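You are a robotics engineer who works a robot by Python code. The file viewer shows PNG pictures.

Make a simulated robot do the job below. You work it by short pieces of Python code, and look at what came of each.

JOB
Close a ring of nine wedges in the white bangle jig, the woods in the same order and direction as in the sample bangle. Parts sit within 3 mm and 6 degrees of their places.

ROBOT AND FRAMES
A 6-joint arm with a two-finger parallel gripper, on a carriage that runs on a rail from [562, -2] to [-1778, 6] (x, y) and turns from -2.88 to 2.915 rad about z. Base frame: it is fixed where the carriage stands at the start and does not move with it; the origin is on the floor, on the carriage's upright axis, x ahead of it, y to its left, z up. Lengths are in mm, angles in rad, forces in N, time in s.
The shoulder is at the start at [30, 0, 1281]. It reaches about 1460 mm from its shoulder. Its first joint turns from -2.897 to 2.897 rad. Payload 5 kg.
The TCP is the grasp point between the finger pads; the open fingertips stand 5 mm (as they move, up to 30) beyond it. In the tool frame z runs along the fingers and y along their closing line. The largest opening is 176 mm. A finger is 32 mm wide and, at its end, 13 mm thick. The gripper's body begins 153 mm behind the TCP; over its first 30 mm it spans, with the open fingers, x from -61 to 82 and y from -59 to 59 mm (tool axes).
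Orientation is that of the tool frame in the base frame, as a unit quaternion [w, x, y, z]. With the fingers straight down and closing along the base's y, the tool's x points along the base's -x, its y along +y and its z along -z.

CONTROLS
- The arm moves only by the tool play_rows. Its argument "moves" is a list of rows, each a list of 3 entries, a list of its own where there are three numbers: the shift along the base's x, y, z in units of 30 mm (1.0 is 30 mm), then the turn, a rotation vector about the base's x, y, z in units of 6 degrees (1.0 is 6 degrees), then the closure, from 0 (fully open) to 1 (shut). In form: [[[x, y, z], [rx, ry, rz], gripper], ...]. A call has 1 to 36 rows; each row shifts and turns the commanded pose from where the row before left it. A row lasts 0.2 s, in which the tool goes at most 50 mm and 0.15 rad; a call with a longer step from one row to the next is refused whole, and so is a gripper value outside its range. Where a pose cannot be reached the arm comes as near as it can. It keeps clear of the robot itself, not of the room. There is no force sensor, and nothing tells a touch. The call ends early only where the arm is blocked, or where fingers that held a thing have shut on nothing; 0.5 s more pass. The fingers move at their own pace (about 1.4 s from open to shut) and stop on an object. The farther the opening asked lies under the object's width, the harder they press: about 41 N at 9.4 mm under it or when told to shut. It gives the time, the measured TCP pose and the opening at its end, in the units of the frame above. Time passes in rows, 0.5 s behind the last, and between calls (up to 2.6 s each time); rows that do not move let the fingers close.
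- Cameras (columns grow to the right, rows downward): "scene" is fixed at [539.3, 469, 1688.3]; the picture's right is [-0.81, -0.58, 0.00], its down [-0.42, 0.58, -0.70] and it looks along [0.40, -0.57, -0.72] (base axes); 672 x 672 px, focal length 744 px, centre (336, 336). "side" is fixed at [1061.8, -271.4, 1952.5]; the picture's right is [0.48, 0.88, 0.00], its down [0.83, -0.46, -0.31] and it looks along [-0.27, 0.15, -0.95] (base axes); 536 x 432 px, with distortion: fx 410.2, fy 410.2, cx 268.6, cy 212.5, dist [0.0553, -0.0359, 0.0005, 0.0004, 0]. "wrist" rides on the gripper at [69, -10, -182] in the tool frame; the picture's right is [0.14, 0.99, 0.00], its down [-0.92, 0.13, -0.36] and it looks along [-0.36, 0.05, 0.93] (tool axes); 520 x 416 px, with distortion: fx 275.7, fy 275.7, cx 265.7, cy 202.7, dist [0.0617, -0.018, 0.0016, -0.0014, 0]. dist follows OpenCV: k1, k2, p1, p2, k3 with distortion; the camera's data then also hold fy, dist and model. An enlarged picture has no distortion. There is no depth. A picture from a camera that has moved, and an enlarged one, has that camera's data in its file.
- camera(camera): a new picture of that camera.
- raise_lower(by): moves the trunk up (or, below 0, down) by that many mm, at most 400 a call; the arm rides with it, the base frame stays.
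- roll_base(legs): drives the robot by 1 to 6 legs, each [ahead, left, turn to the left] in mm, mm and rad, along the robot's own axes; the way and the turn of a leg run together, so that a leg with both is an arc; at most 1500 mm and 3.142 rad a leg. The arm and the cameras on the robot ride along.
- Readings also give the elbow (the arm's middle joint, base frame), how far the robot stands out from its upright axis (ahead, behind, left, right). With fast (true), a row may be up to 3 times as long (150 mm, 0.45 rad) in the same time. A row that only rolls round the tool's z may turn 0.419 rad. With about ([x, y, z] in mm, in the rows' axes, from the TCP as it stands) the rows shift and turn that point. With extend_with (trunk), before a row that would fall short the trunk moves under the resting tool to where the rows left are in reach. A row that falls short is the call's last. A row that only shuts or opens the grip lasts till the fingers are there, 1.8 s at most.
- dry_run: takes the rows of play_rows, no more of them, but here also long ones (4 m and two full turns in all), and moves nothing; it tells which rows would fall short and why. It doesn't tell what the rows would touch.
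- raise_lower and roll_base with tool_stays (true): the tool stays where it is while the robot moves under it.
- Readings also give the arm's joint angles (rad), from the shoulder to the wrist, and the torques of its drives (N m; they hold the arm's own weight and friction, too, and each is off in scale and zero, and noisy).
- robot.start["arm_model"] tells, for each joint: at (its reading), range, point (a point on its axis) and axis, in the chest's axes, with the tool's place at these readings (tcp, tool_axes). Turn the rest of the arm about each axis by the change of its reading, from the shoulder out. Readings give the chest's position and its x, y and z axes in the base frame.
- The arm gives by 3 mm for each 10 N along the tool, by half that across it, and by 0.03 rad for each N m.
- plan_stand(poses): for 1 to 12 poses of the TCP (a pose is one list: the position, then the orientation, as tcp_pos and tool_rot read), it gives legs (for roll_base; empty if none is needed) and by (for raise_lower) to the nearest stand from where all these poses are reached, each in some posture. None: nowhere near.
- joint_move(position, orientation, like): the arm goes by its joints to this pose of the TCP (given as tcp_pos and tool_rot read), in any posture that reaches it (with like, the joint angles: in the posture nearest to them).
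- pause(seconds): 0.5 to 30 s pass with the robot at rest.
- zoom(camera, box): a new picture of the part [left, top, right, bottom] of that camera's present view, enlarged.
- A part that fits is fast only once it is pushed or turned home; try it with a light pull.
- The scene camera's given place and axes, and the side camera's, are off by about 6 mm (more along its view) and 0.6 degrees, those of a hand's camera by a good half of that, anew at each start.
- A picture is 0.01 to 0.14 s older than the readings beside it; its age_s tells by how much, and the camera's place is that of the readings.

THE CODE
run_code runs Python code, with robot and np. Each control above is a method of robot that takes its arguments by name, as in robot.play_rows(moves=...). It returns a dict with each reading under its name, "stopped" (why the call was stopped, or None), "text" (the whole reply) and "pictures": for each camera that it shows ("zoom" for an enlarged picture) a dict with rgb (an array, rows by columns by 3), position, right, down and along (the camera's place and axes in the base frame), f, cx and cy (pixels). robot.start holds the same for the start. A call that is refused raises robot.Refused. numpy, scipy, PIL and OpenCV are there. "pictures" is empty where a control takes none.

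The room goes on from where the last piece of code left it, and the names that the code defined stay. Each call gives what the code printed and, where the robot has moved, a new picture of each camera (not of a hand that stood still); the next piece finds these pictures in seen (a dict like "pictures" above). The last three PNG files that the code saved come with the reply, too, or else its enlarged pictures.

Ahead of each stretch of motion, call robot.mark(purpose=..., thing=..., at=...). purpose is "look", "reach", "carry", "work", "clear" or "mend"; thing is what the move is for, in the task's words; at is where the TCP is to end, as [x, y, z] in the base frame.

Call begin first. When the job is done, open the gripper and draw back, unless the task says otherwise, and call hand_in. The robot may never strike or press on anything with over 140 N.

Request:
begin()

```text
The code runs in /workdir/runs/start0.
t: 0.0
tcp_pos: [503.7, -452.5, 1198.5]
tool_rot: [-0.001, 0.001, 1.0, 0.0]
grip_width: 175.9
joint angles: [0.763, 0.424, 0.0, 1.991, 0.0, 0.726, -0.763]
joint torques: [0.44, -49.2, -0.07, -15.53, -0.56, -0.19, 0.32]
elbow: [254.2, -210.8, 1854.2]
trunk travel left (down, up): [-248.0, 102.0]
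robot x, y, heading: [2.3, 1.3, -0.001]
stands out: [792.0, 2008.0, 344.0, 572.0]
chest position: [-0.7, -1.0, 1280.8]
chest axes: [[1.0, 0.0, 0.0], [0.0, 1.0, 0.0], [0.0, 0.0, 1.0]]
at 0 s; pictures: scene, wrist, side
```

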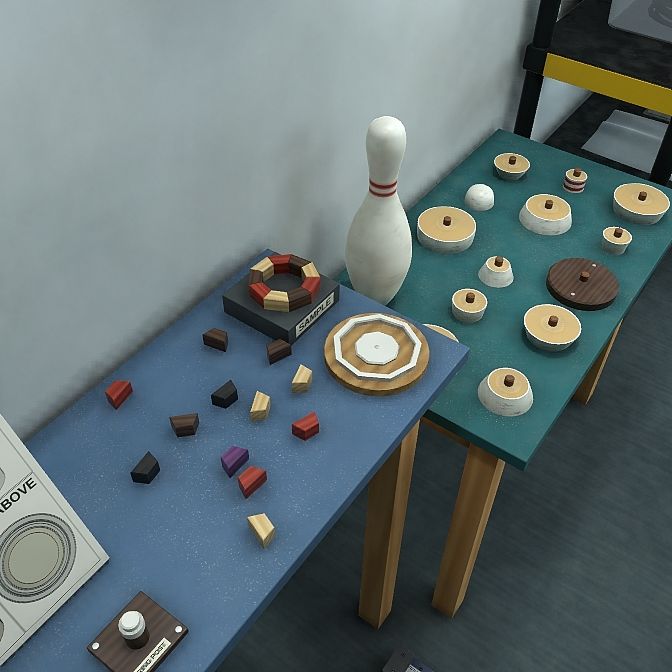

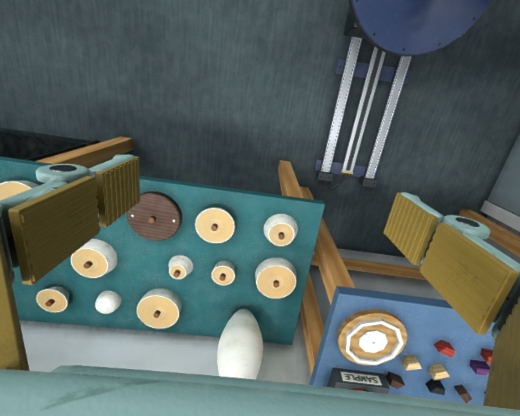

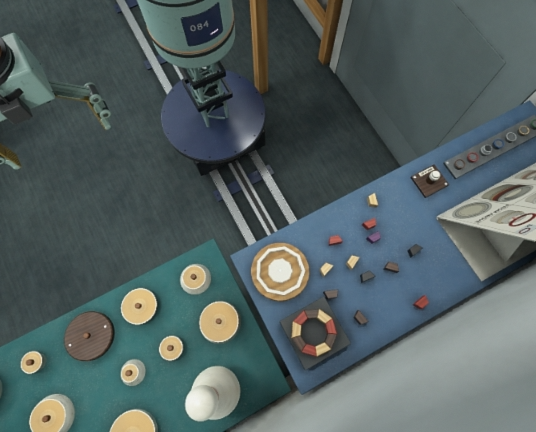

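```python
print(robot.start.keys())
print(robot.start['arm_model'])
for k,v in robot.start['pictures'].items():
    print(k,{a:b for a,b in v.items() if a!='rgb'})
Z={}
Z['s1']=robot.zoom(camera='scene',box=[215,235,345,365])['pictures']['zoom']
Z['s2']=robot.zoom(camera='scene',box=[315,290,440,415])['pictures']['zoom']
Z['s3']=robot.zoom(camera='scene',box=[90,310,340,560])['pictures']['zoom']
print({a:b for a,b in Z['s1'].items() if a!='rgb'},Z['s1']['rgb'].shape)
```

```text
dict_keys(['stopped', 'text', 't', 'tcp_pos', 'tool_rot', 'grip_width', 'joint angles', 'joint torques', 'elbow', 'trunk travel left (down, up)', 'robot x, y, heading', 'stands out', 'chest position', 'chest axes', 'pictures', 'arm_model'])
{'at': [0.76219, 0.42499, 0.0, 1.99072, -0.00017, 0.72606, -0.76219], 'range': [[-2.86234, 2.86234], [-1.46608, 2.05949], [0.0, 0.0], [0.03491, 2.56563], [-2.86234, 2.86234], [-2.00713, 2.00713], [-3.00197, 3.00197]], 'point': [[30.0, 0.0, -178.0], [30.0, 0.0, 0.0], [88.1, -55.5, 177.5], [253.4, -213.3, 573.3], [350.0, -305.5, 490.6], [503.6, -452.2, 251.4], [503.6, -452.2, 181.4]], 'axis': [[0.0, 0.0, -1.0], [0.6906, 0.7233, 0.0], [0.0, 0.0, 0.0], [0.6906, 0.7233, 0.0], [0.4802, -0.4585, -0.7478], [0.6905, 0.7233, -0.0001], [0.0, -0.0001, -1.0]], 'slides': [False, False, False, False, False, False, False], 'tcp': [503.6, -452.2, -81.6], 'tool_axes': [[-1.0, -0.0001, 0.0], [-0.0001, 1.0, -0.0001], [0.0, -0.0001, -1.0]]}
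scene {'position': array([ 539.3,  469. , 1688.3]), 'right': array([-0.8139, -0.581 ,  0.    ]), 'down': array([-0.4175,  0.5849, -0.6954]), 'along': array([ 0.404 , -0.566 , -0.7186]), 'f': 744.4, 'cx': 336.0, 'cy': 336.0, 'age_s': 0.085}
wrist {'position': array([ 433.5, -461.1, 1381.1]), 'right': array([-0.1379,  0.9905, -0.0013]), 'down': array([0.9232, 0.129 , 0.362 ]), 'along': array([ 0.3587,  0.0487, -0.9322]), 'f': 275.7, 'cx': 265.7, 'cy': 202.7, 'fy': 275.7, 'dist': array([ 0.0617, -0.018 ,  0.0016, -0.0014,  0.    ]), 'model': 'radial', 'age_s': 0.029}
side {'position': array([1061.8, -271.4, 1952.5]), 'right': array([0.4791, 0.8778, 0.    ]), 'down': array([ 0.8338, -0.4551, -0.3125]), 'along': array([-0.2743,  0.1497, -0.9499]), 'f': 410.2, 'cx': 268.6, 'cy': 212.5, 'fy': 410.2, 'dist': array([ 0.0553, -0.0359,  0.0005,  0.0004,  0.    ]), 'model': 'radial', 'age_s': 0.065}
{'position': array([ 539.3,  469. , 1688.3]), 'right': array([-0.8139, -0.581 ,  0.    ]), 'down': array([-0.4175,  0.5849, -0.6954]), 'along': array([ 0.404 , -0.566 , -0.7186]), 'f': 3848.1, 'cx': 625.5, 'cy': 522.1, 'age_s': 0.085} (672, 672, 3)
at 0 s; pictures: 002_zoom.png, 003_zoom.png, 004_zoom.png
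```

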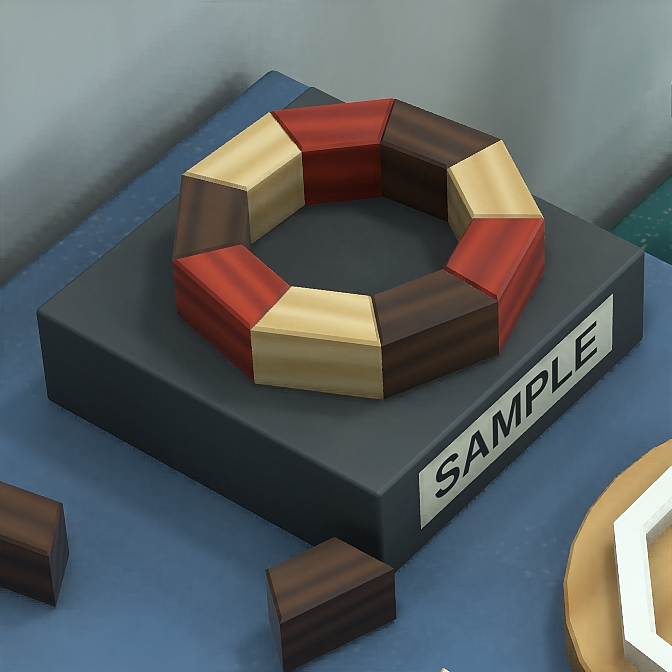

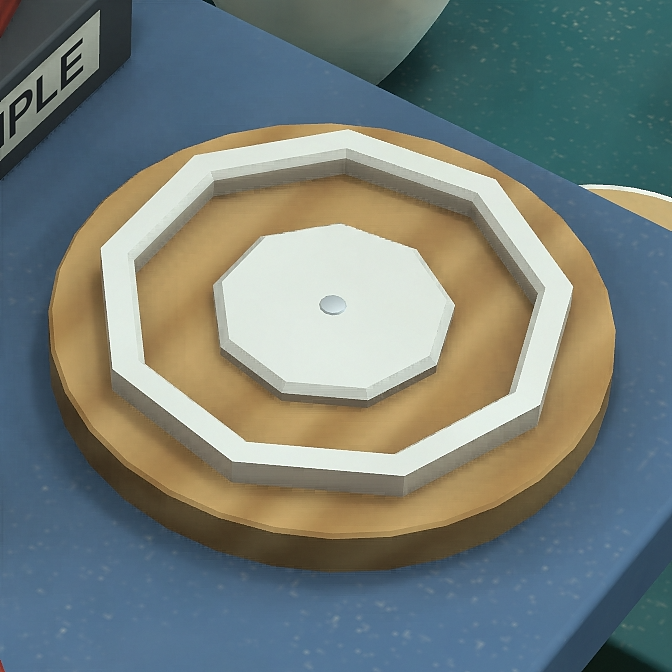

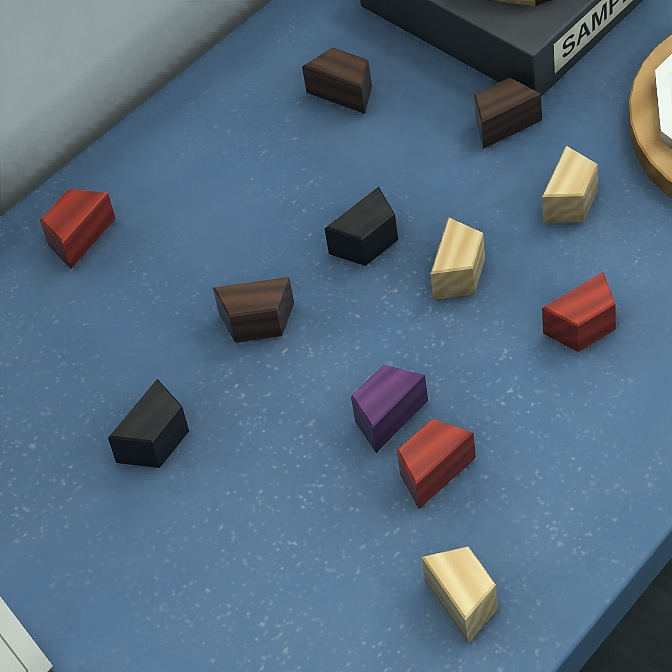

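```python
Z['d1']=robot.zoom(camera='side',box=[240,232,320,312])['pictures']['zoom']
Z['d2']=robot.zoom(camera='side',box=[272,290,360,378])['pictures']['zoom']
Z['d3']=robot.zoom(camera='side',box=[300,185,445,330])['pictures']['zoom']
for k in ['d1','d2','d3']: print({a:b for a,b in Z[k].items() if a!='rgb'},Z[k]['rgb'].shape)
```

```text
{'position': array([1061.8, -271.4, 1952.5]), 'right': array([0.4791, 0.8778, 0.    ]), 'down': array([ 0.8338, -0.4551, -0.3125]), 'along': array([-0.2743,  0.1497, -0.9499]), 'f': 2234.8, 'cx': 205.8, 'cy': -106.3, 'age_s': 0.065} (434, 536, 3)
{'position': array([1061.8, -271.4, 1952.5]), 'right': array([0.4791, 0.8778, 0.    ]), 'down': array([ 0.8338, -0.4551, -0.3125]), 'along': array([-0.2743,  0.1497, -0.9499]), 'f': 2046.1, 'cx': 32.6, 'cy': -384.6, 'age_s': 0.065} (434, 536, 3)
{'position': array([1061.8, -271.4, 1952.5]), 'right': array([0.4791, 0.8778, 0.    ]), 'down': array([ 0.8338, -0.4551, -0.3125]), 'along': array([-0.2743,  0.1497, -0.9499]), 'f': 1232.4, 'cx': -41.4, 'cy': 82.5, 'age_s': 0.065} (434, 536, 3)
at 0 s; pictures: 005_zoom.png, 006_zoom.png, 007_zoom.png
```

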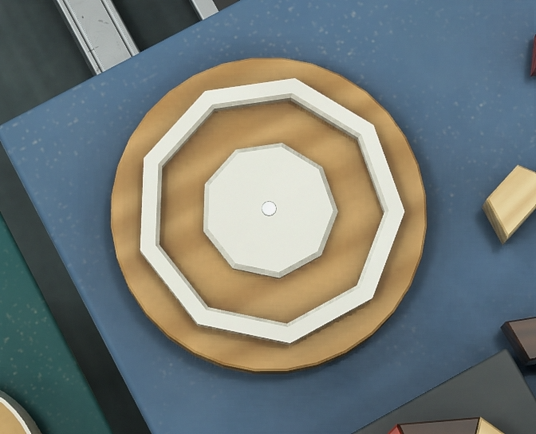

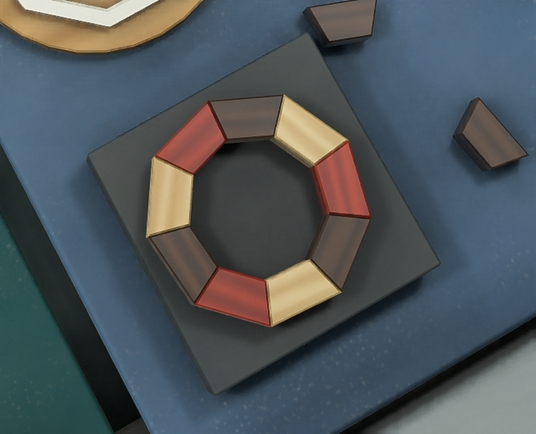

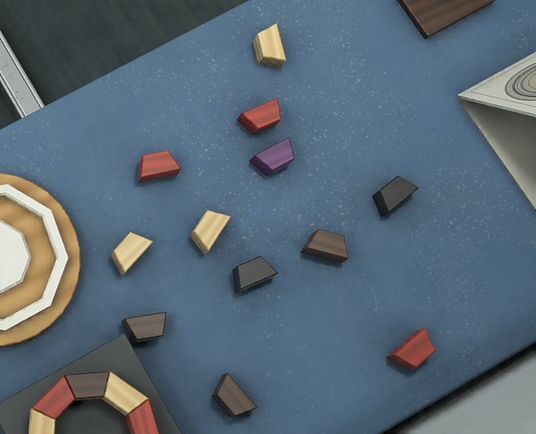

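```python
import cv2
from PIL import Image, ImageDraw
from scipy.spatial.transform import Rotation as Rot
from scipy.optimize import least_squares
np.set_printoptions(precision=2,suppress=True,linewidth=160)
def camR(p):
    R=np.array([p['right'],p['down'],p['along']],float)
    u,s,vt=np.linalg.svd(R); return u@vt
def ray(p,uv):
    uv=np.array(uv,float)
    if 'dist' in p and p['dist'] is not None:
        K=np.array([[p['f'],0,p['cx']],[0,p.get('fy',p['f']),p['cy']],[0,0,1]])
        n=cv2.undistortPoints(uv.reshape(1,1,2),K,np.array(p['dist'])).ravel()
    else: n=(uv-[p['cx'],p['cy']])/p['f']
    d=camR(p).T@np.array([n[0],n[1],1.]); return np.array(p['position'],float),d/np.linalg.norm(d)
def proj(p,X):
    X=np.atleast_2d(np.array(X,float)); c=(X-p['position'])@camR(p).T
    if 'dist' in p and p['dist'] is not None:
        K=np.array([[p['f'],0,p['cx']],[0,p.get('fy',p['f']),p['cy']],[0,0,1]])
        return cv2.projectPoints(c,np.zeros(3),np.zeros(3),K,np.array(p['dist']))[0].reshape(-1,2)
    return c[:,:2]/c[:,2:]*p['f']+[p['cx'],p['cy']]
def tri(*obs):
    A=np.zeros((3,3));b=np.zeros(3);rs=[]
    for p,uv in obs:
        o,d=ray(p,uv);M=np.eye(3)-np.outer(d,d);A+=M;b+=M@o;rs.append((o,M))
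    X=np.linalg.solve(A,b);return X,[float(np.linalg.norm(M@(X-o))) for o,M in rs]
def onz(p,uv,z):
    o,d=ray(p,uv);return o+d*(z-o[2])/d[2]
print('jig pin',tri((Z['s2'],(333,303)),(Z['d1'],(269,208))))
W0=robot.start['pictures']['wrist']
print(tri((Z['s2'],(333,303)),(Z['d1'],(269,208)),(W0,(374,341))))
print('sample box corners')
print(tri((Z['s1'],(381,495)),(Z['d2'],(306,33))))
print(tri((Z['s1'],(38,312)),(Z['d2'],(440,264))))
print(tri((Z['s1'],(644,250)),(Z['d2'],(88,157))))
S0=robot.start['pictures']['scene'];D0=robot.start['pictures']['side']
print('table corner',tri((S0,(469,348)),(D0,(231,255))))
print('pin top',tri((S0,(386,120)),(D0,(201,403))))
print('wedge', tri((Z['s3'],(603,272)),(Z['d3'],(138,180))))
Z['w1']=robot.zoom(camera='wrist',box=[320,290,500,416])['pictures']['zoom']
```

```text
jig pin (array([ 912.93, -155.87,  917.25]), [0.7122309179237098, 0.7122309179238424])
(array([ 910.93, -155.27,  912.54]), [4.787366015776717, 0.8539894990905248, 5.386997177129159])
sample box corners
(array([1022.77,  -95.47,  933.89]), [1.6003411830288412, 1.6003411830288115])
(array([1146.44,  -95.19,  935.73]), [2.375276818426343, 2.3752768184264346])
(array([1022.44, -218.64,  934.38]), [0.8554640925450568, 0.8554640925449785])
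table corner (array([ 812.53, -247.48,  896.49]), [0.034189742312610245, 0.034189742312739295])
pin top (array([1085.91, -431.33, 1087.75]), [0.13384609781256734, 0.13384609781256598])
wedge (array([915.84, -12.95, 914.34]), [2.0716701501825057, 2.071670150182772])
at 0 s; pictures: 008_zoom.png
```

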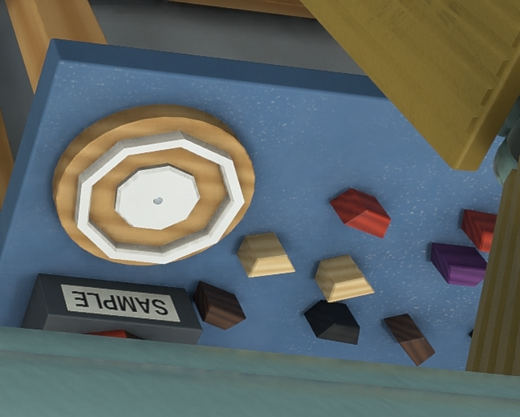

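```python
def zoomat(cam,X,half=None):
    base={'scene':S0,'side':D0}[cam]
    u,v=proj(base,X)[0]
    if cam=='scene':
        h=half or 56; box=[u-h,v-h,u+h,v+h]
    else:
        h=half or 36; box=[u-h*536/432,v-h,u+h*536/432,v+h]
    return robot.zoom(camera=cam,box=[float(round(b)) for b in box])['pictures']['zoom']
def save(name,img,scale=1):
    im=Image.fromarray(np.asarray(img).astype(np.uint8))
    if scale!=1: im=im.resize((int(im.width*scale),int(im.height*scale)),Image.BICUBIC)
    im.save(name)
Z['js']=zoomat('scene',[913,-156,912]);Z['jd']=zoomat('side',[913,-156,912])
save('a.png',Z['js']['rgb'],2);save('b.png',Z['jd']['rgb'],2)
save('c.png',W0['rgb'],2)
```

```text
at 0 s; pictures: a.png, b.png, c.png
```

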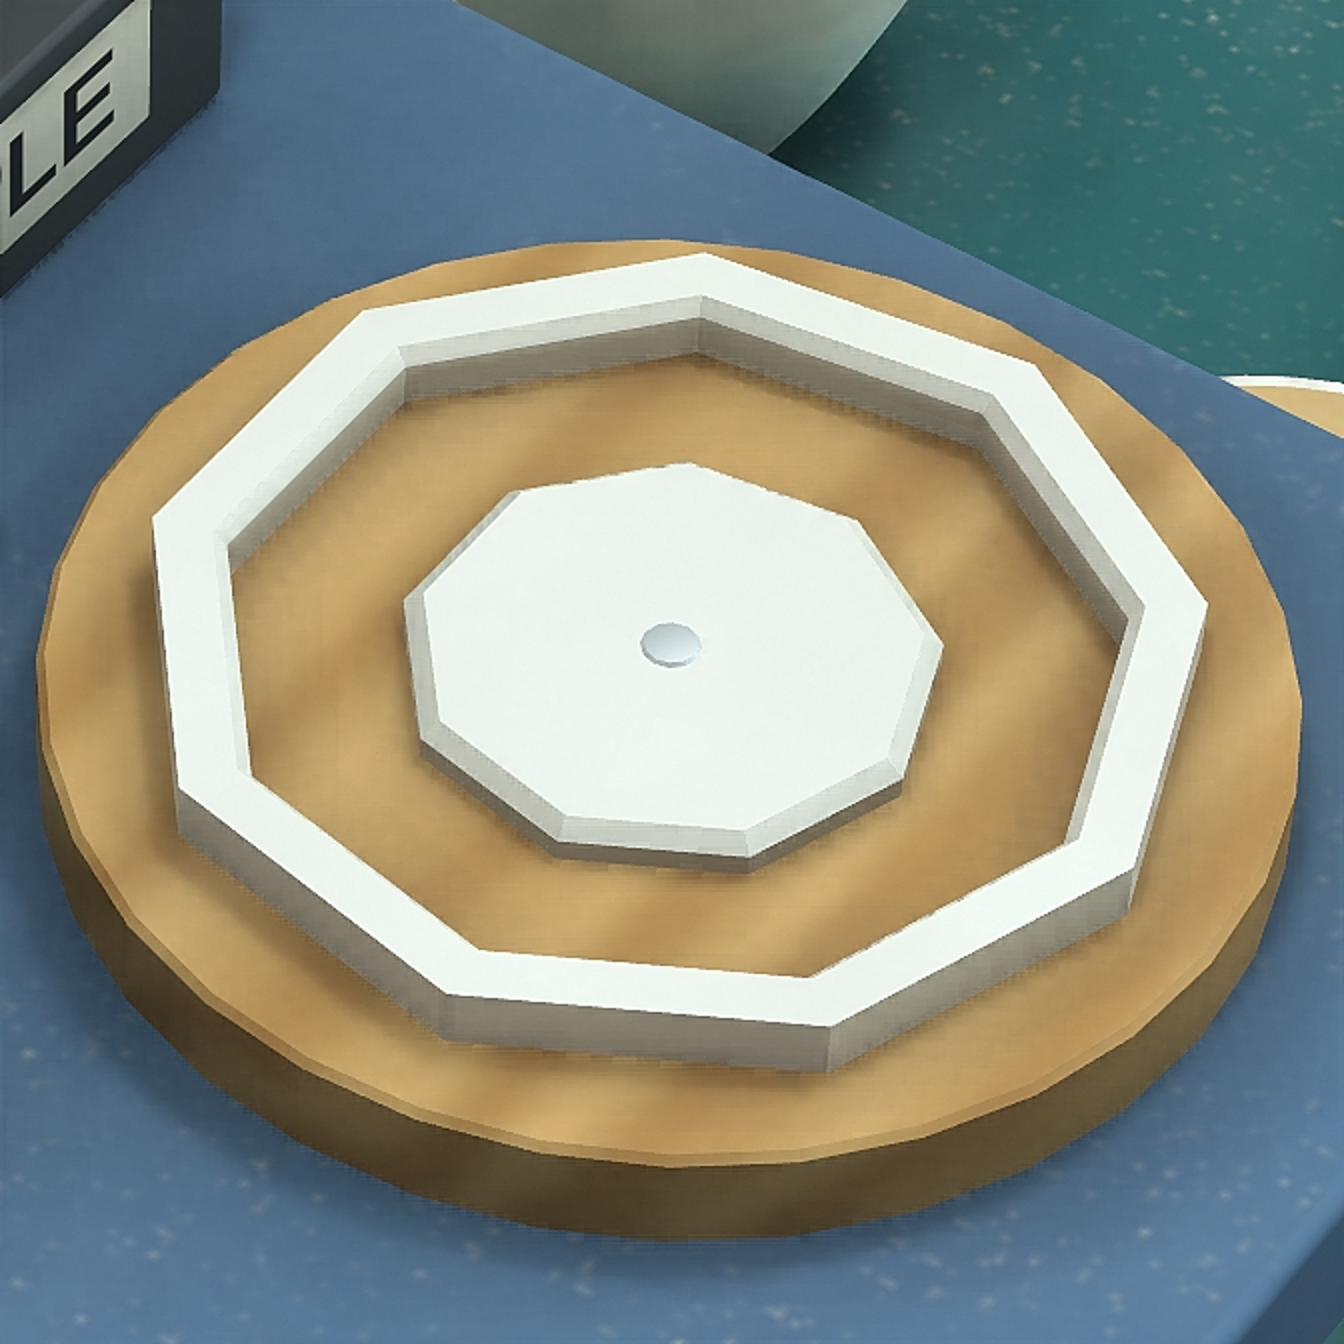

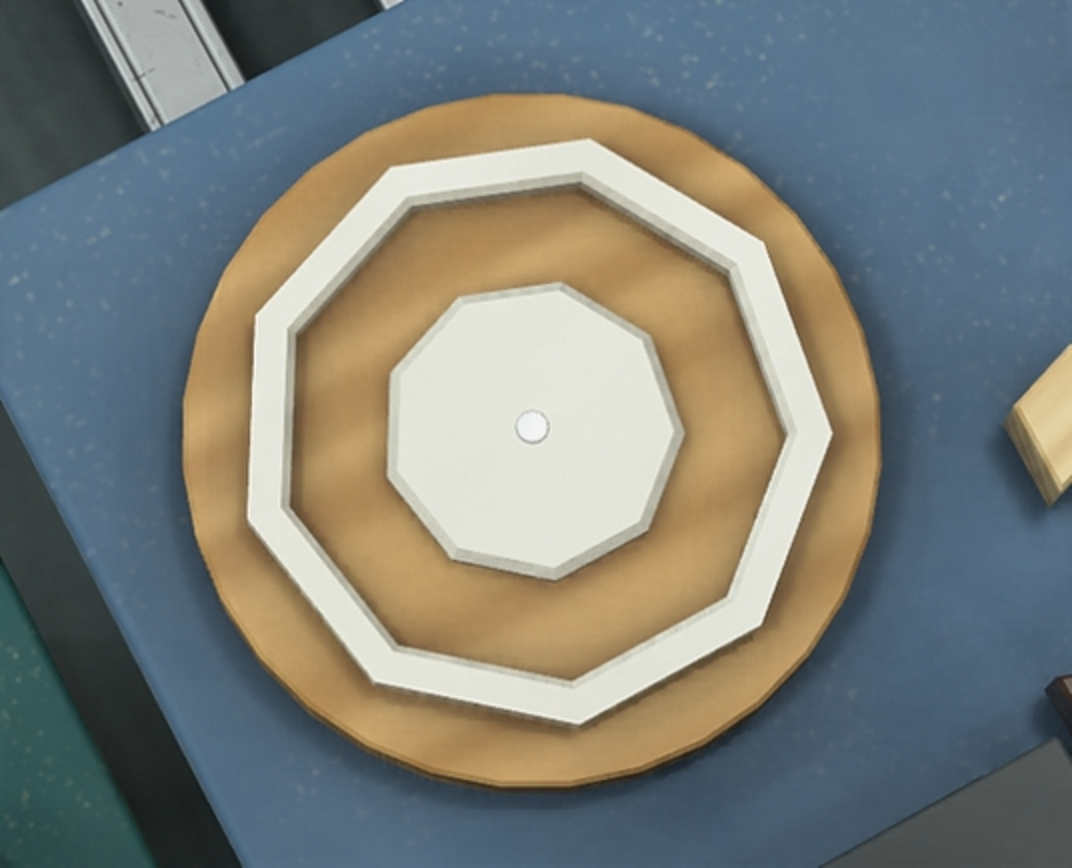

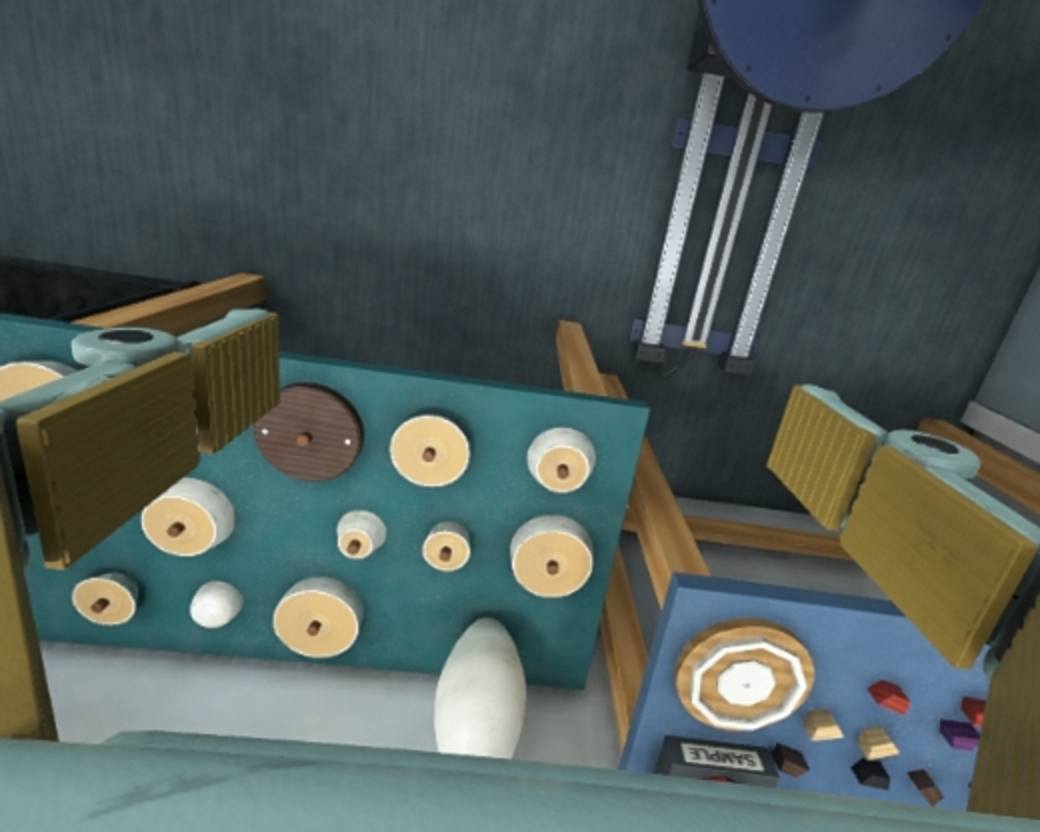

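```python
so=np.array([(706,253),(1033,364),(1207,604),(1134,868),(831,1026),(447,993),(179,790),(153,518),(364,311)])/2
do=np.array([(591,139),(764,242),(832,433),(762,624),(580,724),(375,682),(248,520),(256,316),(391,167)])/2
for P,pts in((Z['js'],so),(Z['jd'],do)):
    X=np.array([onz(P,q,919) for q in pts]);c=X.mean(0)
    print(c,np.linalg.norm(X-c,axis=1),np.degrees(np.arctan2((X-c)[:,1],(X-c)[:,0])))
wl={'R1':(159,163),'M1':(132,251),'M2':(211,229),'B1':(147,323),'B2':(235,394),'B3':(327,243),'R2':(261,113),'R3':(413,347),'M3':(270,44),'P':(273,154),'K1':(254,272),'K2':(397,193)}
W={k:onz(Z['d3'],v,917) for k,v in wl.items()}
for k,v in W.items(): print(k,v)
ZS={};ZD={}
for k,v in W.items():
    ZS[k]=zoomat('scene',v-[0,0,10]);ZD[k]=zoomat('side',v-[0,0,10])
def sheet(ims,n):
    ims=list(ims)
    while len(ims)%n: ims.append(np.zeros_like(ims[0]))
    return np.vstack([np.hstack(ims[i:i+n]) for i in range(0,len(ims),n)])
save('a.png',sheet([ZS[k]['rgb'][336-130:336+130,336-130:336+130] for k in W],4),1.5)
save('b.png',sheet([ZD[k]['rgb'][217-65:217+65,268-65:268+65] for k in W],4),3)
g=robot.zoom(camera='side',box=[0,30,170,170])['pictures']['zoom'];save('c.png',g['rgb'],2)
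```

```text
[ 913.66 -155.75  919.  ] [63.95 63.58 63.76 64.34 64.08 63.6  63.88 64.12 64.26] [ -60.42 -100.39 -140.95  179.23  139.67   99.56   59.46   19.1   -20.71]
[ 912.36 -156.21  919.  ] [62.9  63.04 62.8  62.91 62.82 63.04 63.06 62.9  62.98] [ 139.52   99.71   59.76   19.91  -20.29  -60.41 -100.08 -140.22  179.73]
R1 [910.33   8.96 917.  ]
M1 [964.9 -51.3 917. ]
M2 [980.95  17.49 917.  ]
B1 [1022.52  -71.57  917.  ]
B2 [1105.98  -38.37  917.  ]
B3 [1038.28   97.42  917.  ]
R2 [914.62 111.19 917.  ]
R3 [1144.57  111.12  917.  ]
M3 [864.32 153.43 917.  ]
P [950.87 100.03 917.  ]
K1 [1029.36   29.64  917.  ]
K2 [1030.97  174.54  917.  ]
at 0 s; pictures: a.png, b.png, c.png
```

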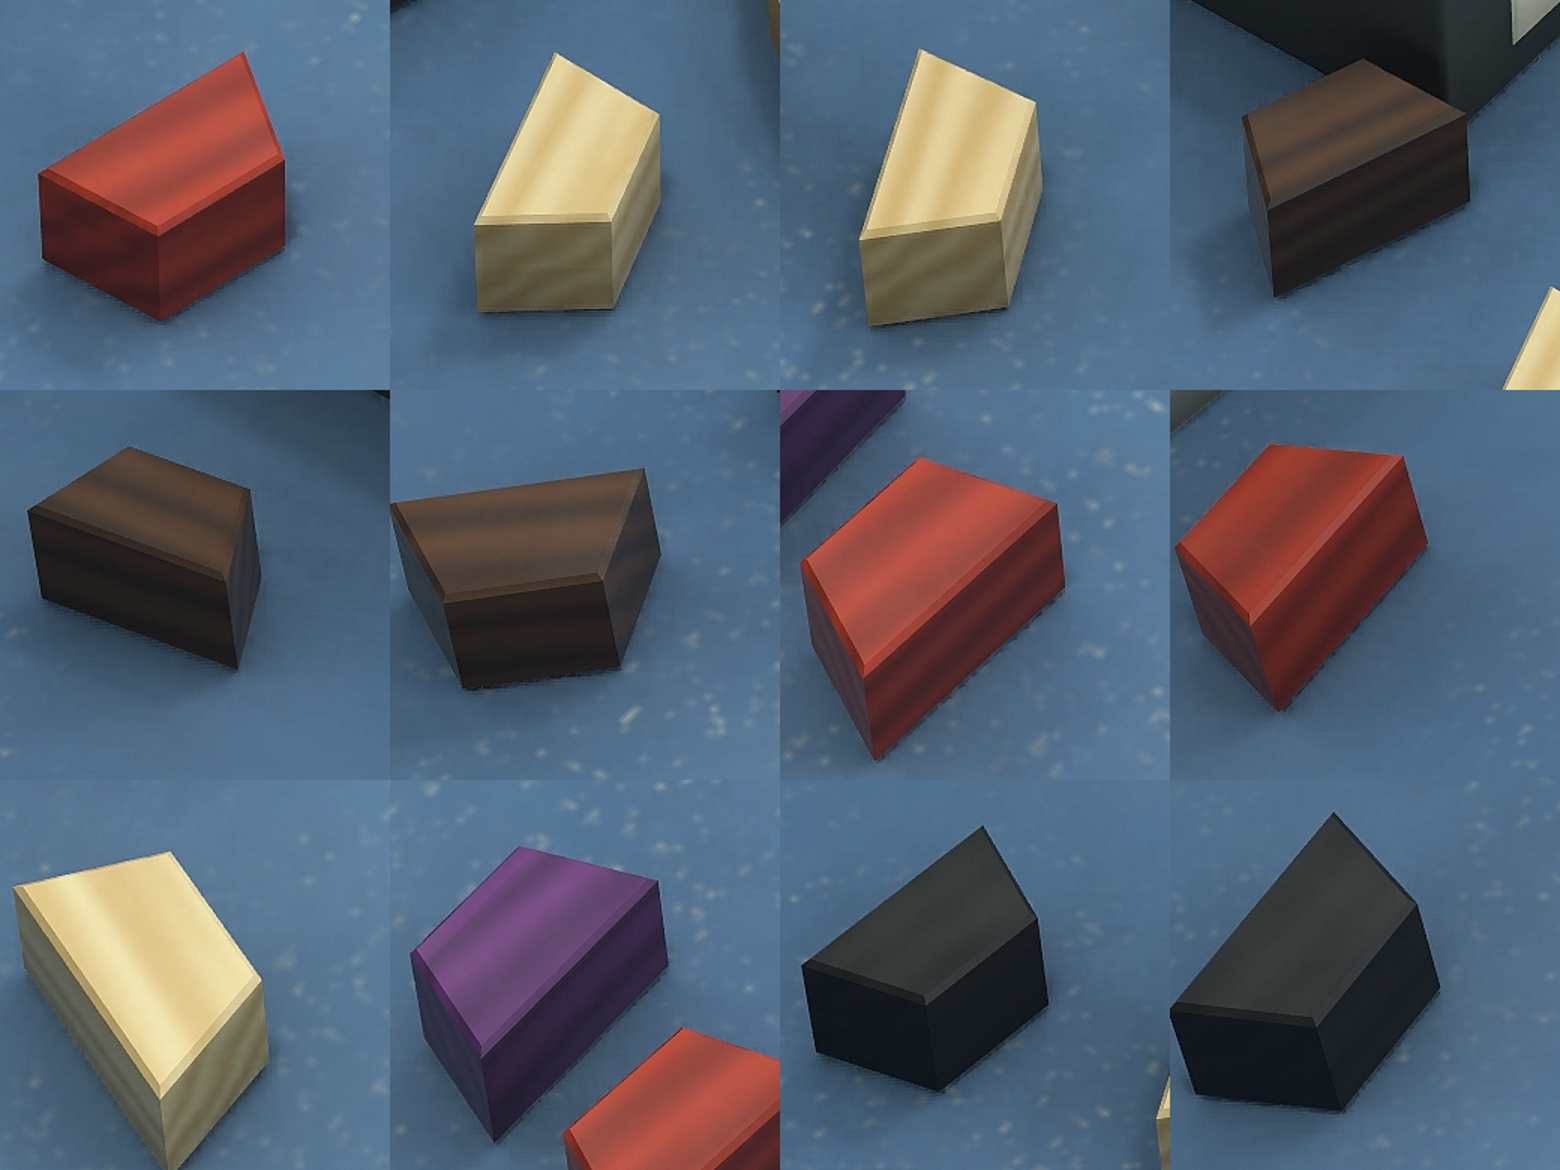

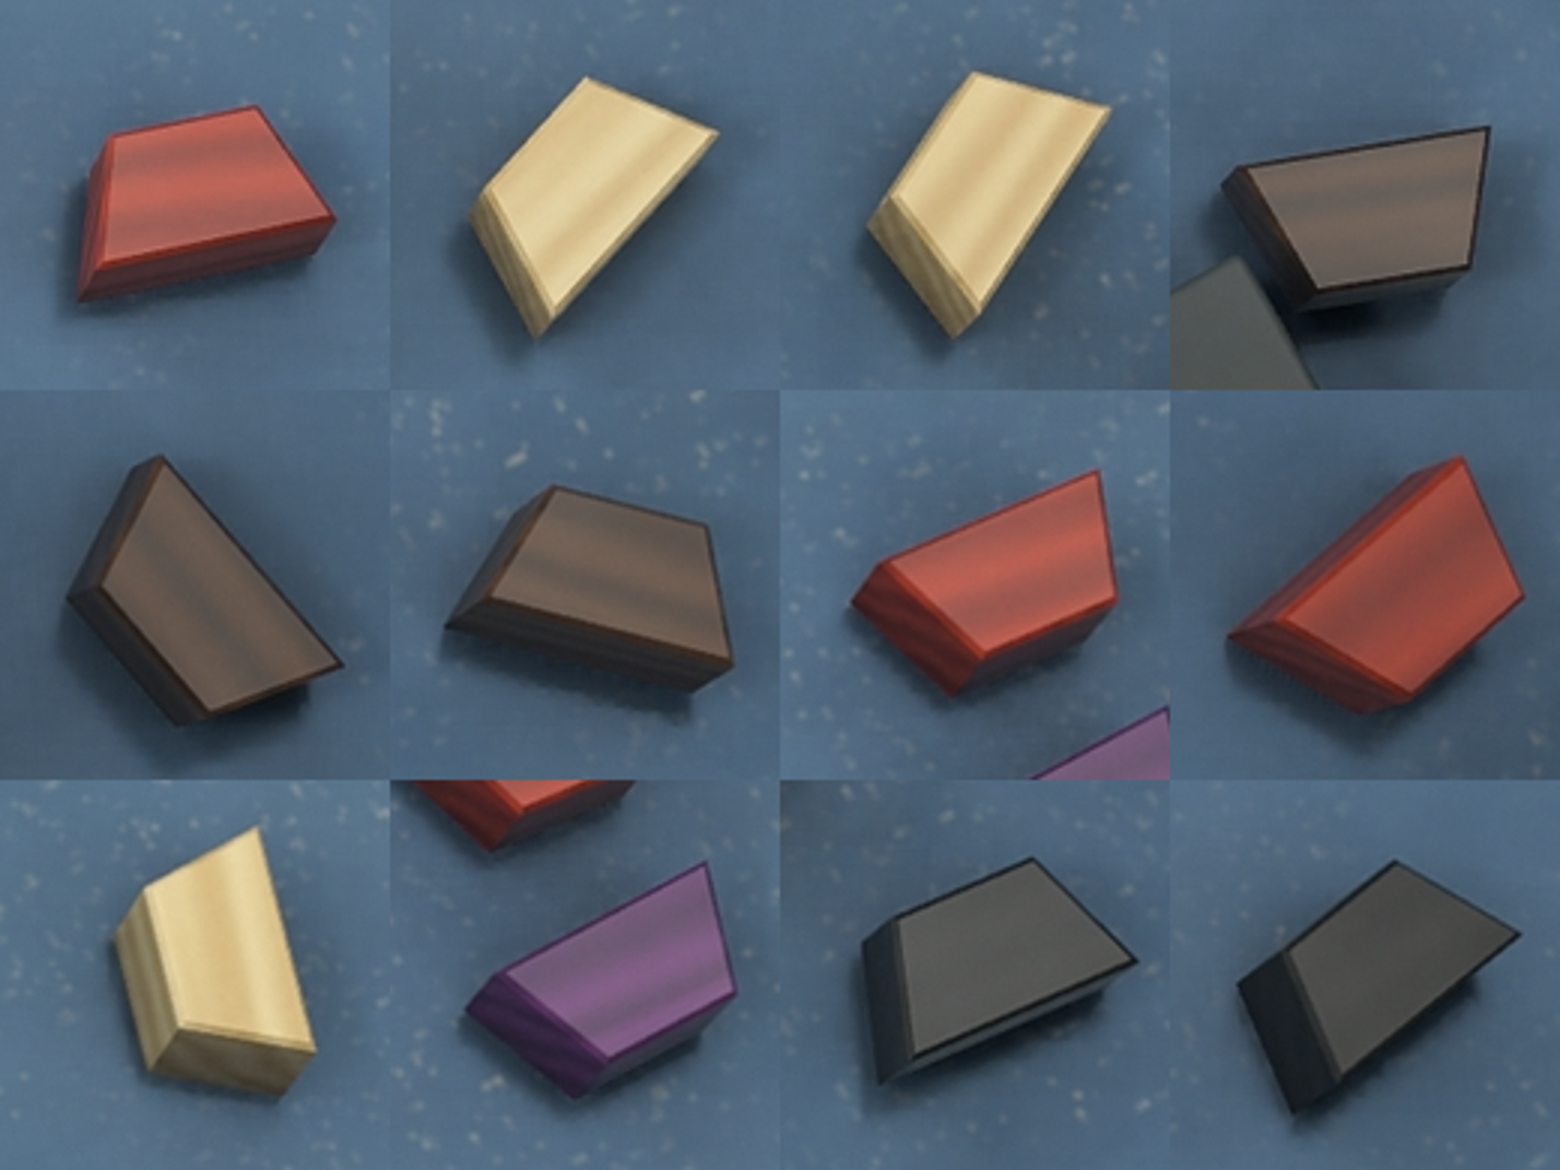

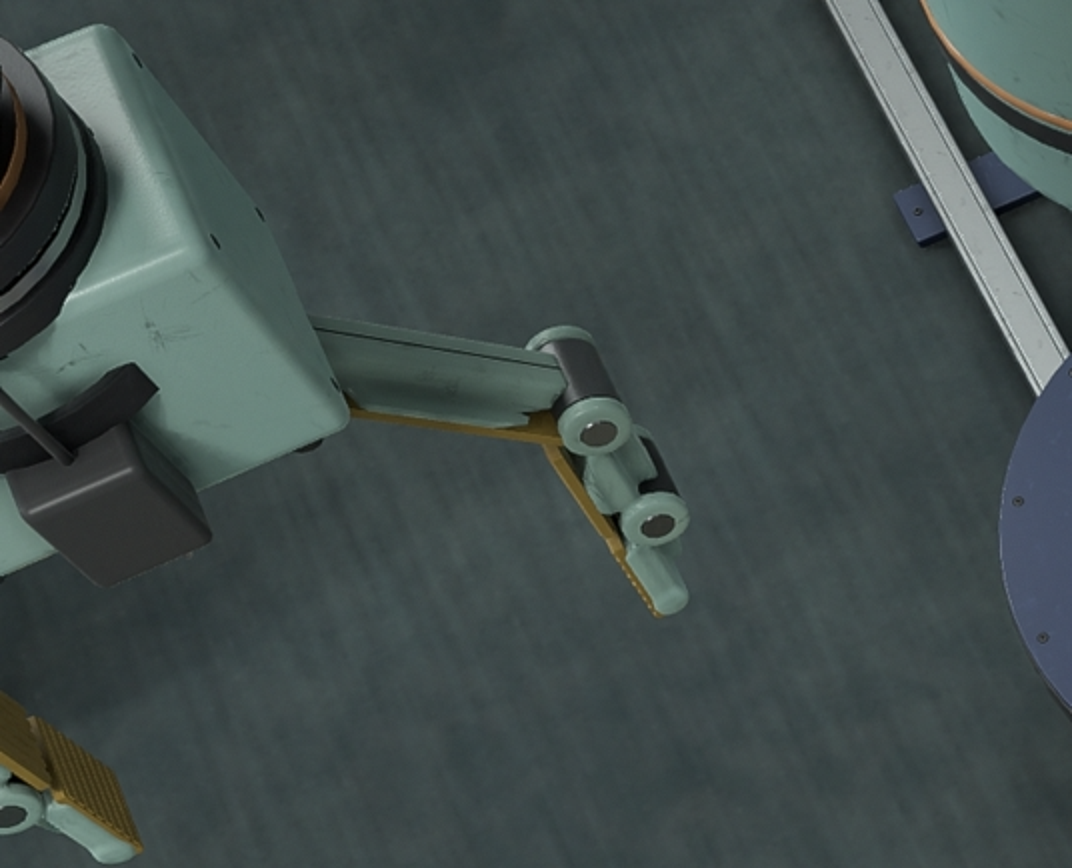

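```python
from scipy.ndimage import map_coordinates, gaussian_filter
cor={'R1':[(100,268),(335,218),(110,137),(258,105)],'M1':[(553,316),(719,132),(487,188),(586,76)],'M2':[(980,313),(1111,108),(892,194),(975,71)],'B1':[(1243,168),(1490,126),(1317,297),(1472,267)],
'B2':[(162,456),(344,665),(101,586),(208,716)],'B3':[(487,598),(732,662),(555,486),(708,525)],'R2':[(888,560),(1099,470),(984,658),(1116,600)],'R3':[(1281,621),(1463,457),(1410,697),(1525,596)],
'M3':[(257,827),(316,1051),(146,888),(181,1028)],'P':[(502,973),(706,862),(607,1063),(736,992)],'K1':[(912,1058),(1138,961),(896,918),(1035,857)],'K2':[(1337,1081),(1521,934),(1285,952),(1396,860)]}
PAR={}
for k,c in cor.items():
    X=np.array([onz(ZD[k],(np.array(q)%390)/3+[203,152],913) for q in c])
    o=X[:2].mean(0);i=X[2:].mean(0);d=X[1]-X[0];n=np.array([d[1],-d[0]]);n*=np.sign(n@(o-i)[:2])
    PAR[k]=np.array([*((o+i)/2)[:2],np.degrees(np.arctan2(n[1],n[0]))])
    print(k,PAR[k],np.linalg.norm(d).round(1),np.linalg.norm(X[2]-X[3]).round(1),np.linalg.norm(o-i).round(1))
PAR['zt']=np.array([893.])
PAR['ws']=np.array([38.,23.6,20.,22.,0.8,1.2]) # Lo, Li, w, h, chamfer inset, chamfer drop
PAR['jig']=np.array([913,-156,-0.35]) # normal angle of face 0 
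PAR['jz']=np.array([16.,10.,6.,2.5,2.5]) # floor above table, wall h, hub h, wall chamfer drop, hub chamfer drop
PAR['ja']=np.array([59.6,52.6,51.,30.,28.4])
PAR['c_scene']=np.zeros(6);PAR['c_side']=np.zeros(6);PAR['c_wrist']=np.zeros(6)
def rz(a):
    a=np.radians(a);return np.array([[np.cos(a),-np.sin(a),0],[np.sin(a),np.cos(a),0],[0,0,1]])
def wedge_local(P):
    Lo,Li,w,h,ci,cz=P['ws'];t=(Lo-Li)/2/w;s=np.hypot(1,t)
    def ring(i,z): 
        a=w/2-i;lo=Lo/2-i*t-i*s;li=Li/2+i*t-i*s
        return [[a,-lo,z],[a,lo,z],[-a,li,z],[-a,-li,z]]
    return np.array(ring(0,0)+ring(0,h-cz)+ring(ci,h))
def loft(n,rings,cap=True,off=0):
    F=[[off+r*n+i,off+r*n+(i+1)%n,off+(r+1)*n+(i+1)%n,off+(r+1)*n+i] for r in range(rings-1) for i in range(n)]
    if cap:F.append([off+(rings-1)*n+i for i in range(n)])
    return F
WF=loft(4,3);JF=loft(9,5,False)+loft(9,3,True,45)
def non(a,z):
    t=np.radians(20+40*np.arange(9));r=a/np.cos(np.radians(20));return np.c_[r*np.cos(t),r*np.sin(t),np.full(9,z)]
def verts(name,P,view=None):
    if name.startswith('jig'):
        f,wh,hh,wc,hc=P['jz'];ao,at,ai,ah,aht=P['ja']
        V=np.vstack([non(ao,0),non(ao,wh),non(at,wh),non(ai,wh-wc),non(ai,0),non(ah,0),non(ah,hh-hc),non(aht,hh)])
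        x,y,a=P[name];return V@rz(a).T+[x,y,P['zt'][0]+f]
    p=P[name];L=wedge_local(P)
    if len(p)==3:
        z=P['zt'][0]+(P['jz'][0] if name.endswith('j') else 0)
        return L@rz(p[2]).T+[p[0],p[1],z]
    return L@(rz(p[2])@Rot.from_rotvec(np.radians([p[4],p[5],0])).as_matrix()).T+[p[0],p[1],p[3]]
def faces(name): return JF if name.startswith('jig') else WF
def mkview(p,cam,objs,occ=(),read=None):
    v={k:p[k] for k in p};v['cam']=cam;v['objs']=list(objs);v['occ']=list(occ);v['R0']=camR(p);v['read']=read
    v['g']=gaussian_filter(np.sqrt(p['rgb'].astype(float)*255),(0.7,0.7,0));return v
def cam_of(v,P):
    c=P['c_'+v['cam']]
    if 'id' in v: c=c+P[v['id']]
    R=Rot.from_rotvec(np.radians(c[3:])).as_matrix()@v['R0'];return v['position']+v['R0'].T@c[:3],R
def vproj(v,P,X):
    o,R=cam_of(v,P);c=(np.atleast_2d(X)-o)@R.T;x=c[:,:2]/c[:,2:]
    if 'dist' in v:
        k1,k2,p1,p2,_=v['dist'];r2=(x**2).sum(1,keepdims=True);a,b=x[:,:1],x[:,1:]
        x=x*(1+k1*r2+k2*r2**2)+np.hstack([2*p1*a*b+p2*(r2+2*a*a),p1*(r2+2*b*b)+2*p2*a*b])
    return x*v['f']+[v['cx'],v['cy']]
def corr(v,P=None):
    P=P or PAR;o,R=cam_of(v,P);q={k:v[k] for k in('f','cx','cy','dist','rgb') if k in v};q.update(position=o,right=R[0],down=R[1],along=R[2]);return q
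def occluded(o,X,T):
    if len(T)==0: return np.zeros(len(X),bool)
    d=(X-o)[:,None,:];e1=(T[:,1]-T[:,0])[None];e2=(T[:,2]-T[:,0])[None];s=(o-T[:,0])[None]
    h=np.cross(d,e2);a=(e1*h).sum(-1);a[np.abs(a)<1e-9]=1e-9;u=(s*h).sum(-1)/a;q=np.cross(s,e1);w=(d*q).sum(-1)/a;t=(e2*q).sum(-1)/a
    L=np.linalg.norm(d,axis=-1)
    return ((u>=0)&(w>=0)&(u+w<=1)&(t>0)&((1-t)*L>0.15)).any(1)
def tris(names,P,v):
    T=[]
    for n in names:
        V=verts(n,P,v)
        for f in faces(n): T+=[V[[f[0],f[i],f[i+1]]] for i in range(1,len(f)-1)]
    return np.array(T)
def edges(name):
    E=set()
    for f in faces(name):
        for i in range(len(f)):E.add(tuple(sorted((f[i],f[(i+1)%len(f)]))))
    return sorted(E)
def samples(v,P,step=8):
    o,R=cam_of(v,P);T=tris(set(v['objs']+v['occ']),P,v);out=[]
    H,Wd=v['rgb'].shape[:2]
    for n in v['objs']:
        V=verts(n,P,v);U=vproj(v,P,V);I=[];J=[];S=[]
        for i,j in edges(n):
            m=min(int(np.linalg.norm(U[i]-U[j])/step),12)
            if m<2 or np.linalg.norm(V[i]-V[j])<4: continue
            for s in np.linspace(.12,.88,m): I.append(i);J.append(j);S.append(s)
        if not I: continue
        I=np.array(I);J=np.array(J);S=np.array(S)[:,None];X=V[I]*(1-S)+V[J]*S;u=vproj(v,P,X)
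        ok=~occluded(o,X,T)&(u[:,0]>8)&(u[:,1]>8)&(u[:,0]<Wd-8)&(u[:,1]<H-8)
        if 'mask' in v: ok&=v['mask'][np.clip(u[:,1].astype(int),0,H-1),np.clip(u[:,0].astype(int),0,Wd-1)]
        d=U[J]-U[I];d/=np.linalg.norm(d,axis=1,keepdims=True);nr=np.c_[-d[:,1],d[:,0]]
        if ok.any(): out.append(dict(n=n,I=I[ok],J=J[ok],S=S[ok],u=u[ok],nr=nr[ok],A=U[I[ok]],B=U[J[ok]]))
    return out
def match(v,P,win,thr=3):
    res=[];SS=samples(v,P)
    if not SS: return res
    segs=np.unique(np.vstack([np.c_[s['A'],s['B']] for s in SS]),axis=0)
    for s in SS:
        ts=np.arange(-win-1,win+1.01,.25);pts=s['u'][:,None]+s['nr'][:,None]*ts[None,:,None]
        tg=np.c_[s['nr'][:,1],-s['nr'][:,0]][:,None];pr=0
        for k in(-2,-1,0,1,2):
            q=pts+k*tg-.5;pr=pr+np.stack([map_coordinates(v['g'][...,c],[q[...,1],q[...,0]],order=1,mode='nearest') for c in range(3)],-1)/5
        g=gaussian_filter(np.linalg.norm(np.gradient(pr,.25,axis=1),axis=-1),(0,1.5))
        gi=g*np.exp(-.5*(ts/(win*1.0))**2);pk=np.zeros_like(g,bool);pk[:,1:-1]=(g[:,1:-1]>=g[:,:-2])&(g[:,1:-1]>g[:,2:]);pk[:,np.abs(ts)>win]=False
        b=np.clip((gi*pk).argmax(1),1,len(ts)-2);r=np.arange(len(b));gm=g[r,b]
        den=g[r,b-1]-2*gm+g[r,b+1];t=ts[b]+.25*np.clip(.5*(g[r,b-1]-g[r,b+1])/np.where(den==0,-1,den),-1,1)
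        ok=pk[r,b]&(gm>thr);m=s['u']+s['nr']*t[:,None]
        A=segs[None,:,:2];D=segs[None,:,2:]-A;tt=np.clip(((m[:,None]-A)*D).sum(-1)/(D*D).sum(-1),0,1);dd=np.linalg.norm(A+tt[...,None]*D-m[:,None],axis=-1)
        ok&=np.abs(t)<=dd.min(1)+0.05+(0.3 if 'dist' in v else 0)
        if ok.any(): res.append(dict(n=s['n'],I=s['I'][ok],J=s['J'][ok],S=s['S'][ok],m=m[ok],nr=s['nr'][ok],w=np.clip(gm[ok]/15,.2,1)))
    return res
PRI={'c_scene':(np.zeros(6),np.array([4,4,7,.4,.4,.4])),'c_side':(np.zeros(6),np.array([4,4,7,.4,.4,.4])),'c_wrist':(np.zeros(6),np.array([2.5,2.5,4,.25,.25,.25]))}
def resid_view(v,M,P):
    r=[]
    for s in M:
        V=verts(s['n'],P,v);u=vproj(v,P,V[s['I']]*(1-s['S'])+V[s['J']]*s['S']);r.append(((u-s['m'])*s['nr']).sum(1)*s['w'])
    return np.concatenate(r) if r else np.zeros(0)
def fit(views,free,wins=(6,4,2.5,2),P=None,sig=1.0,extra=None,verbose=True):
    P=P if P is not None else PAR
    sz=[len(P[k]) for k in free];ix=np.r_[0,np.cumsum(sz)];N=ix[-1]
    for win in wins:
        Ms=[match(v,P,win) for v in views]
        for it in range(3):
            H=np.eye(N)*1e-3;gv=np.zeros(N);allr=[]
            blocks=[]
            for v,M in zip(views,Ms):
                if not M: continue
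                dep={s['n'] for s in M}|{'c_'+v['cam'],v.get('id'),'zt','ws','jz','ja','fg','fg2'}
                blocks.append((lambda P,v=v,M=M:resid_view(v,M,P)/v.get('sig',sig),dep,True))
            for e in (extra or []): blocks.append((e,set(free),False))
            for fn,dep,rob in blocks:
                r=fn(P);Jm=np.zeros((len(r),N))
                for a,k in enumerate(free):
                    if k not in dep: continue
                    for i in range(sz[a]):
                        P[k][i]+=1e-3;Jm[:,ix[a]+i]=(fn(P)-r)/1e-3;P[k][i]-=1e-3
                w=1/(1+(r*sig/(win/4))**2) if rob else np.ones(len(r))
                H+=Jm.T@(Jm*w[:,None]);gv+=Jm.T@(w*r)
                if rob: allr.append(r*sig)
            for a,k in enumerate(free):
                if k in PRI:
                    m,s=PRI[k];sl=np.arange(ix[a],ix[a+1]);H[sl,sl]+=1/s**2;gv[sl]+=(P[k]-m)/s**2
            dx=-np.linalg.solve(H,gv)
            for a,k in enumerate(free): P[k]=P[k]+dx[ix[a]:ix[a+1]]
    r=np.concatenate(allr);sd=np.sqrt(np.diag(np.linalg.inv(H)))
    if verbose: print('n',len(r),'median res',np.median(np.abs(r)).round(3),'rms',r.std().round(3))
    return {k:sd[ix[a]:ix[a+1]] for a,k in enumerate(free)}
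def draw(v,P=None,sc=2):
    P=P or PAR;im=Image.fromarray(v['rgb']).resize((v['rgb'].shape[1]*sc,v['rgb'].shape[0]*sc),Image.BICUBIC);d=ImageDraw.Draw(im)
    for s in samples(v,P,5):
        for u in s['u']*sc: d.ellipse([u[0]-1.5,u[1]-1.5,u[0]+.5,u[1]+.5],fill=(0,255,0))
    return np.array(im)
WN=list(W)
VS={k:mkview(ZS[k],'scene',[k],WN) for k in WN};VD={k:mkview(ZD[k],'side',[k],WN) for k in WN}
VS['jig']=mkview(Z['js'],'scene',['jig']);VD['jig']=mkview(Z['jd'],'side',['jig'])
# coarse init with hand-picked points
scor={'R1':[(39,174),(244,52),(160,235),(285,160)],'M1':[(474,224),(555,54),(611,223),(660,117)],'M2':[(860,239),(920,50),(1001,222),(1036,103)],'B1':[(1269,210),(1466,116),(1243,119),(1363,60)],'B2':[(28,511),(226,581),(130,448),(251,490)],'B3':[(393,503),(644,470),(445,603),(604,581)],'R2':[(865,677),(1057,505),(802,564),(921,459)],'R3':[(1251,627),(1404,458),(1176,549),(1273,446)],'M3':[(14,888),(161,1099),(172,853),(262,983)],'P':[(482,1059),(658,882),(411,954),(520,848)],'K1':[(802,965),(983,827),(926,1005),(1037,918)],'K2':[(1170,1009),(1334,814),(1314,1027),(1417,905)]}
PT=[]
def addpt(v,n,uv,idx):
    U=vproj(v,PAR,verts(n,PAR)[idx]);uv=np.array(uv,float);U=U-U.mean(0)+uv.mean(0)
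    for q in uv: PT.append((v,n,idx[np.linalg.norm(U-q,axis=1).argmin()],q))
for k in WN:
    addpt(VS[k],k,(np.array(scor[k])%390)/1.5+206,np.arange(4,8));addpt(VD[k],k,(np.array(cor[k])%390)/3+[203,152],np.arange(4,8))
addpt(VS['jig'],'jig',so,np.arange(9,18));addpt(VD['jig'],'jig',do,np.arange(9,18))
def ptfit(PT,free):
    sz=[len(PAR[k]) for k in free];ix=np.r_[0,np.cumsum(sz)];x0=np.concatenate([PAR[k] for k in free])
    def f(x):
        for a,k in enumerate(free): PAR[k]=x[ix[a]:ix[a+1]].copy()
        return np.concatenate([vproj(v,PAR,verts(n,PAR,v)[i])[0]-q for v,n,i,q in PT]+[(PAR[k]-PRI[k][0])/PRI[k][1] for k in free if k in PRI]+[(x-x0)*.02])
    s=least_squares(f,x0,max_nfev=15);r=f(s.x);print('pt rms',r[:2*len(PT)].std())
ptfit(PT,WN+['jig','zt','c_scene','c_side','jz','ja'])
V0=list(VS.values())+list(VD.values())
import time;t0=time.time()
sd=fit(V0,WN+['jig','zt','ws','jz','ja','c_scene','c_side'],wins=(6,5,4,3,2,2));print(time.time()-t0)
for k in PAR: print(k,PAR[k],sd.get(k))
save('a.png',sheet([draw(VS[k])[412:932,412:932] for k in WN[:6]],3));save('b.png',draw(VS['jig']));save('c.png',draw(VD['jig']))
```

```text
R1 [909.41   9.55 -16.42] 35.3 22.4 18.7
M1 [962.41 -50.47  18.07] 36.1 21.9 18.9
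M2 [978.79  19.2   26.47] 36.1 22.1 19.0
B1 [1025.22  -71.69  160.87] 35.3 22.1 18.9
B2 [1108.24  -39.62  100.84] 35.7 21.6 18.5
B3 [1038.76  100.94  -43.72] 34.9 21.9 18.4
R2 [917.13 114.82 174.72] 34.8 21.8 18.7
R3 [1148.89  114.67 -169.77] 35.4 22.0 18.4
M3 [863.72 156.2   70.78] 36.0 22.4 18.8
P [953.55 104.45 179.7 ] 35.0 22.1 18.4
K1 [1028.56   31.61   -6.06] 35.3 21.9 18.5
K2 [1029.51  176.64    8.12] 35.7 22.0 18.4
pt rms 0.6142257904998564
n 2788 median res 0.09 rms 0.294
1.659501314163208
R1 [901.87   8.14 -16.71] [2.96 2.97 0.3 ]
M1 [955.04 -51.94  18.08] [3.1  3.07 0.29]
M2 [971.38  17.71  26.03] [3.09 3.   0.28]
B1 [1017.47  -73.24  160.43] [3.29 3.16 0.31]
B2 [1100.47  -41.28  100.69] [3.57 3.2  0.3 ]
B3 [1031.22   99.    -43.7 ] [3.25 3.08 0.28]
R2 [909.43 113.13 174.76] [2.94 3.   0.28]
R3 [1140.98  112.5  -170.47] [3.69 3.25 0.29]
M3 [855.98 154.88  70.44] [2.88 3.04 0.26]
P [945.9  102.74 179.32] [3.01 3.01 0.28]
K1 [1021.02   29.8    -5.74] [3.23 3.05 0.32]
K2 [1021.84  174.87    8.51] [3.22 3.19 0.29]
zt [900.82] [6.27]
ws [36.29 22.3  19.21 21.23  0.84  1.04] [0.27 0.17 0.14 0.16 0.02 0.04]
jig [ 904.15 -156.93   -0.33] [3.12 3.29 0.24]
jz [13.2   8.03  0.05  4.21 -5.09] [0.17 0.12 0.14 0.22 0.13]
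ja [59.5  50.9  48.78 28.29 31.94] [0.43 0.37 0.36 0.21 0.24]
c_scene [-0.19  1.18  7.09  0.04 -0.5   0.48] [3.24 3.8  4.87 0.04 0.16 0.16]
c_side [ 0.16 -1.5  -6.49 -0.37  0.25 -0.05] [3.33 3.52 5.15 0.08 0.09 0.22]
c_wrist [0. 0. 0. 0. 0. 0.] None
at 0 s; pictures: a.png, b.png, c.png
```

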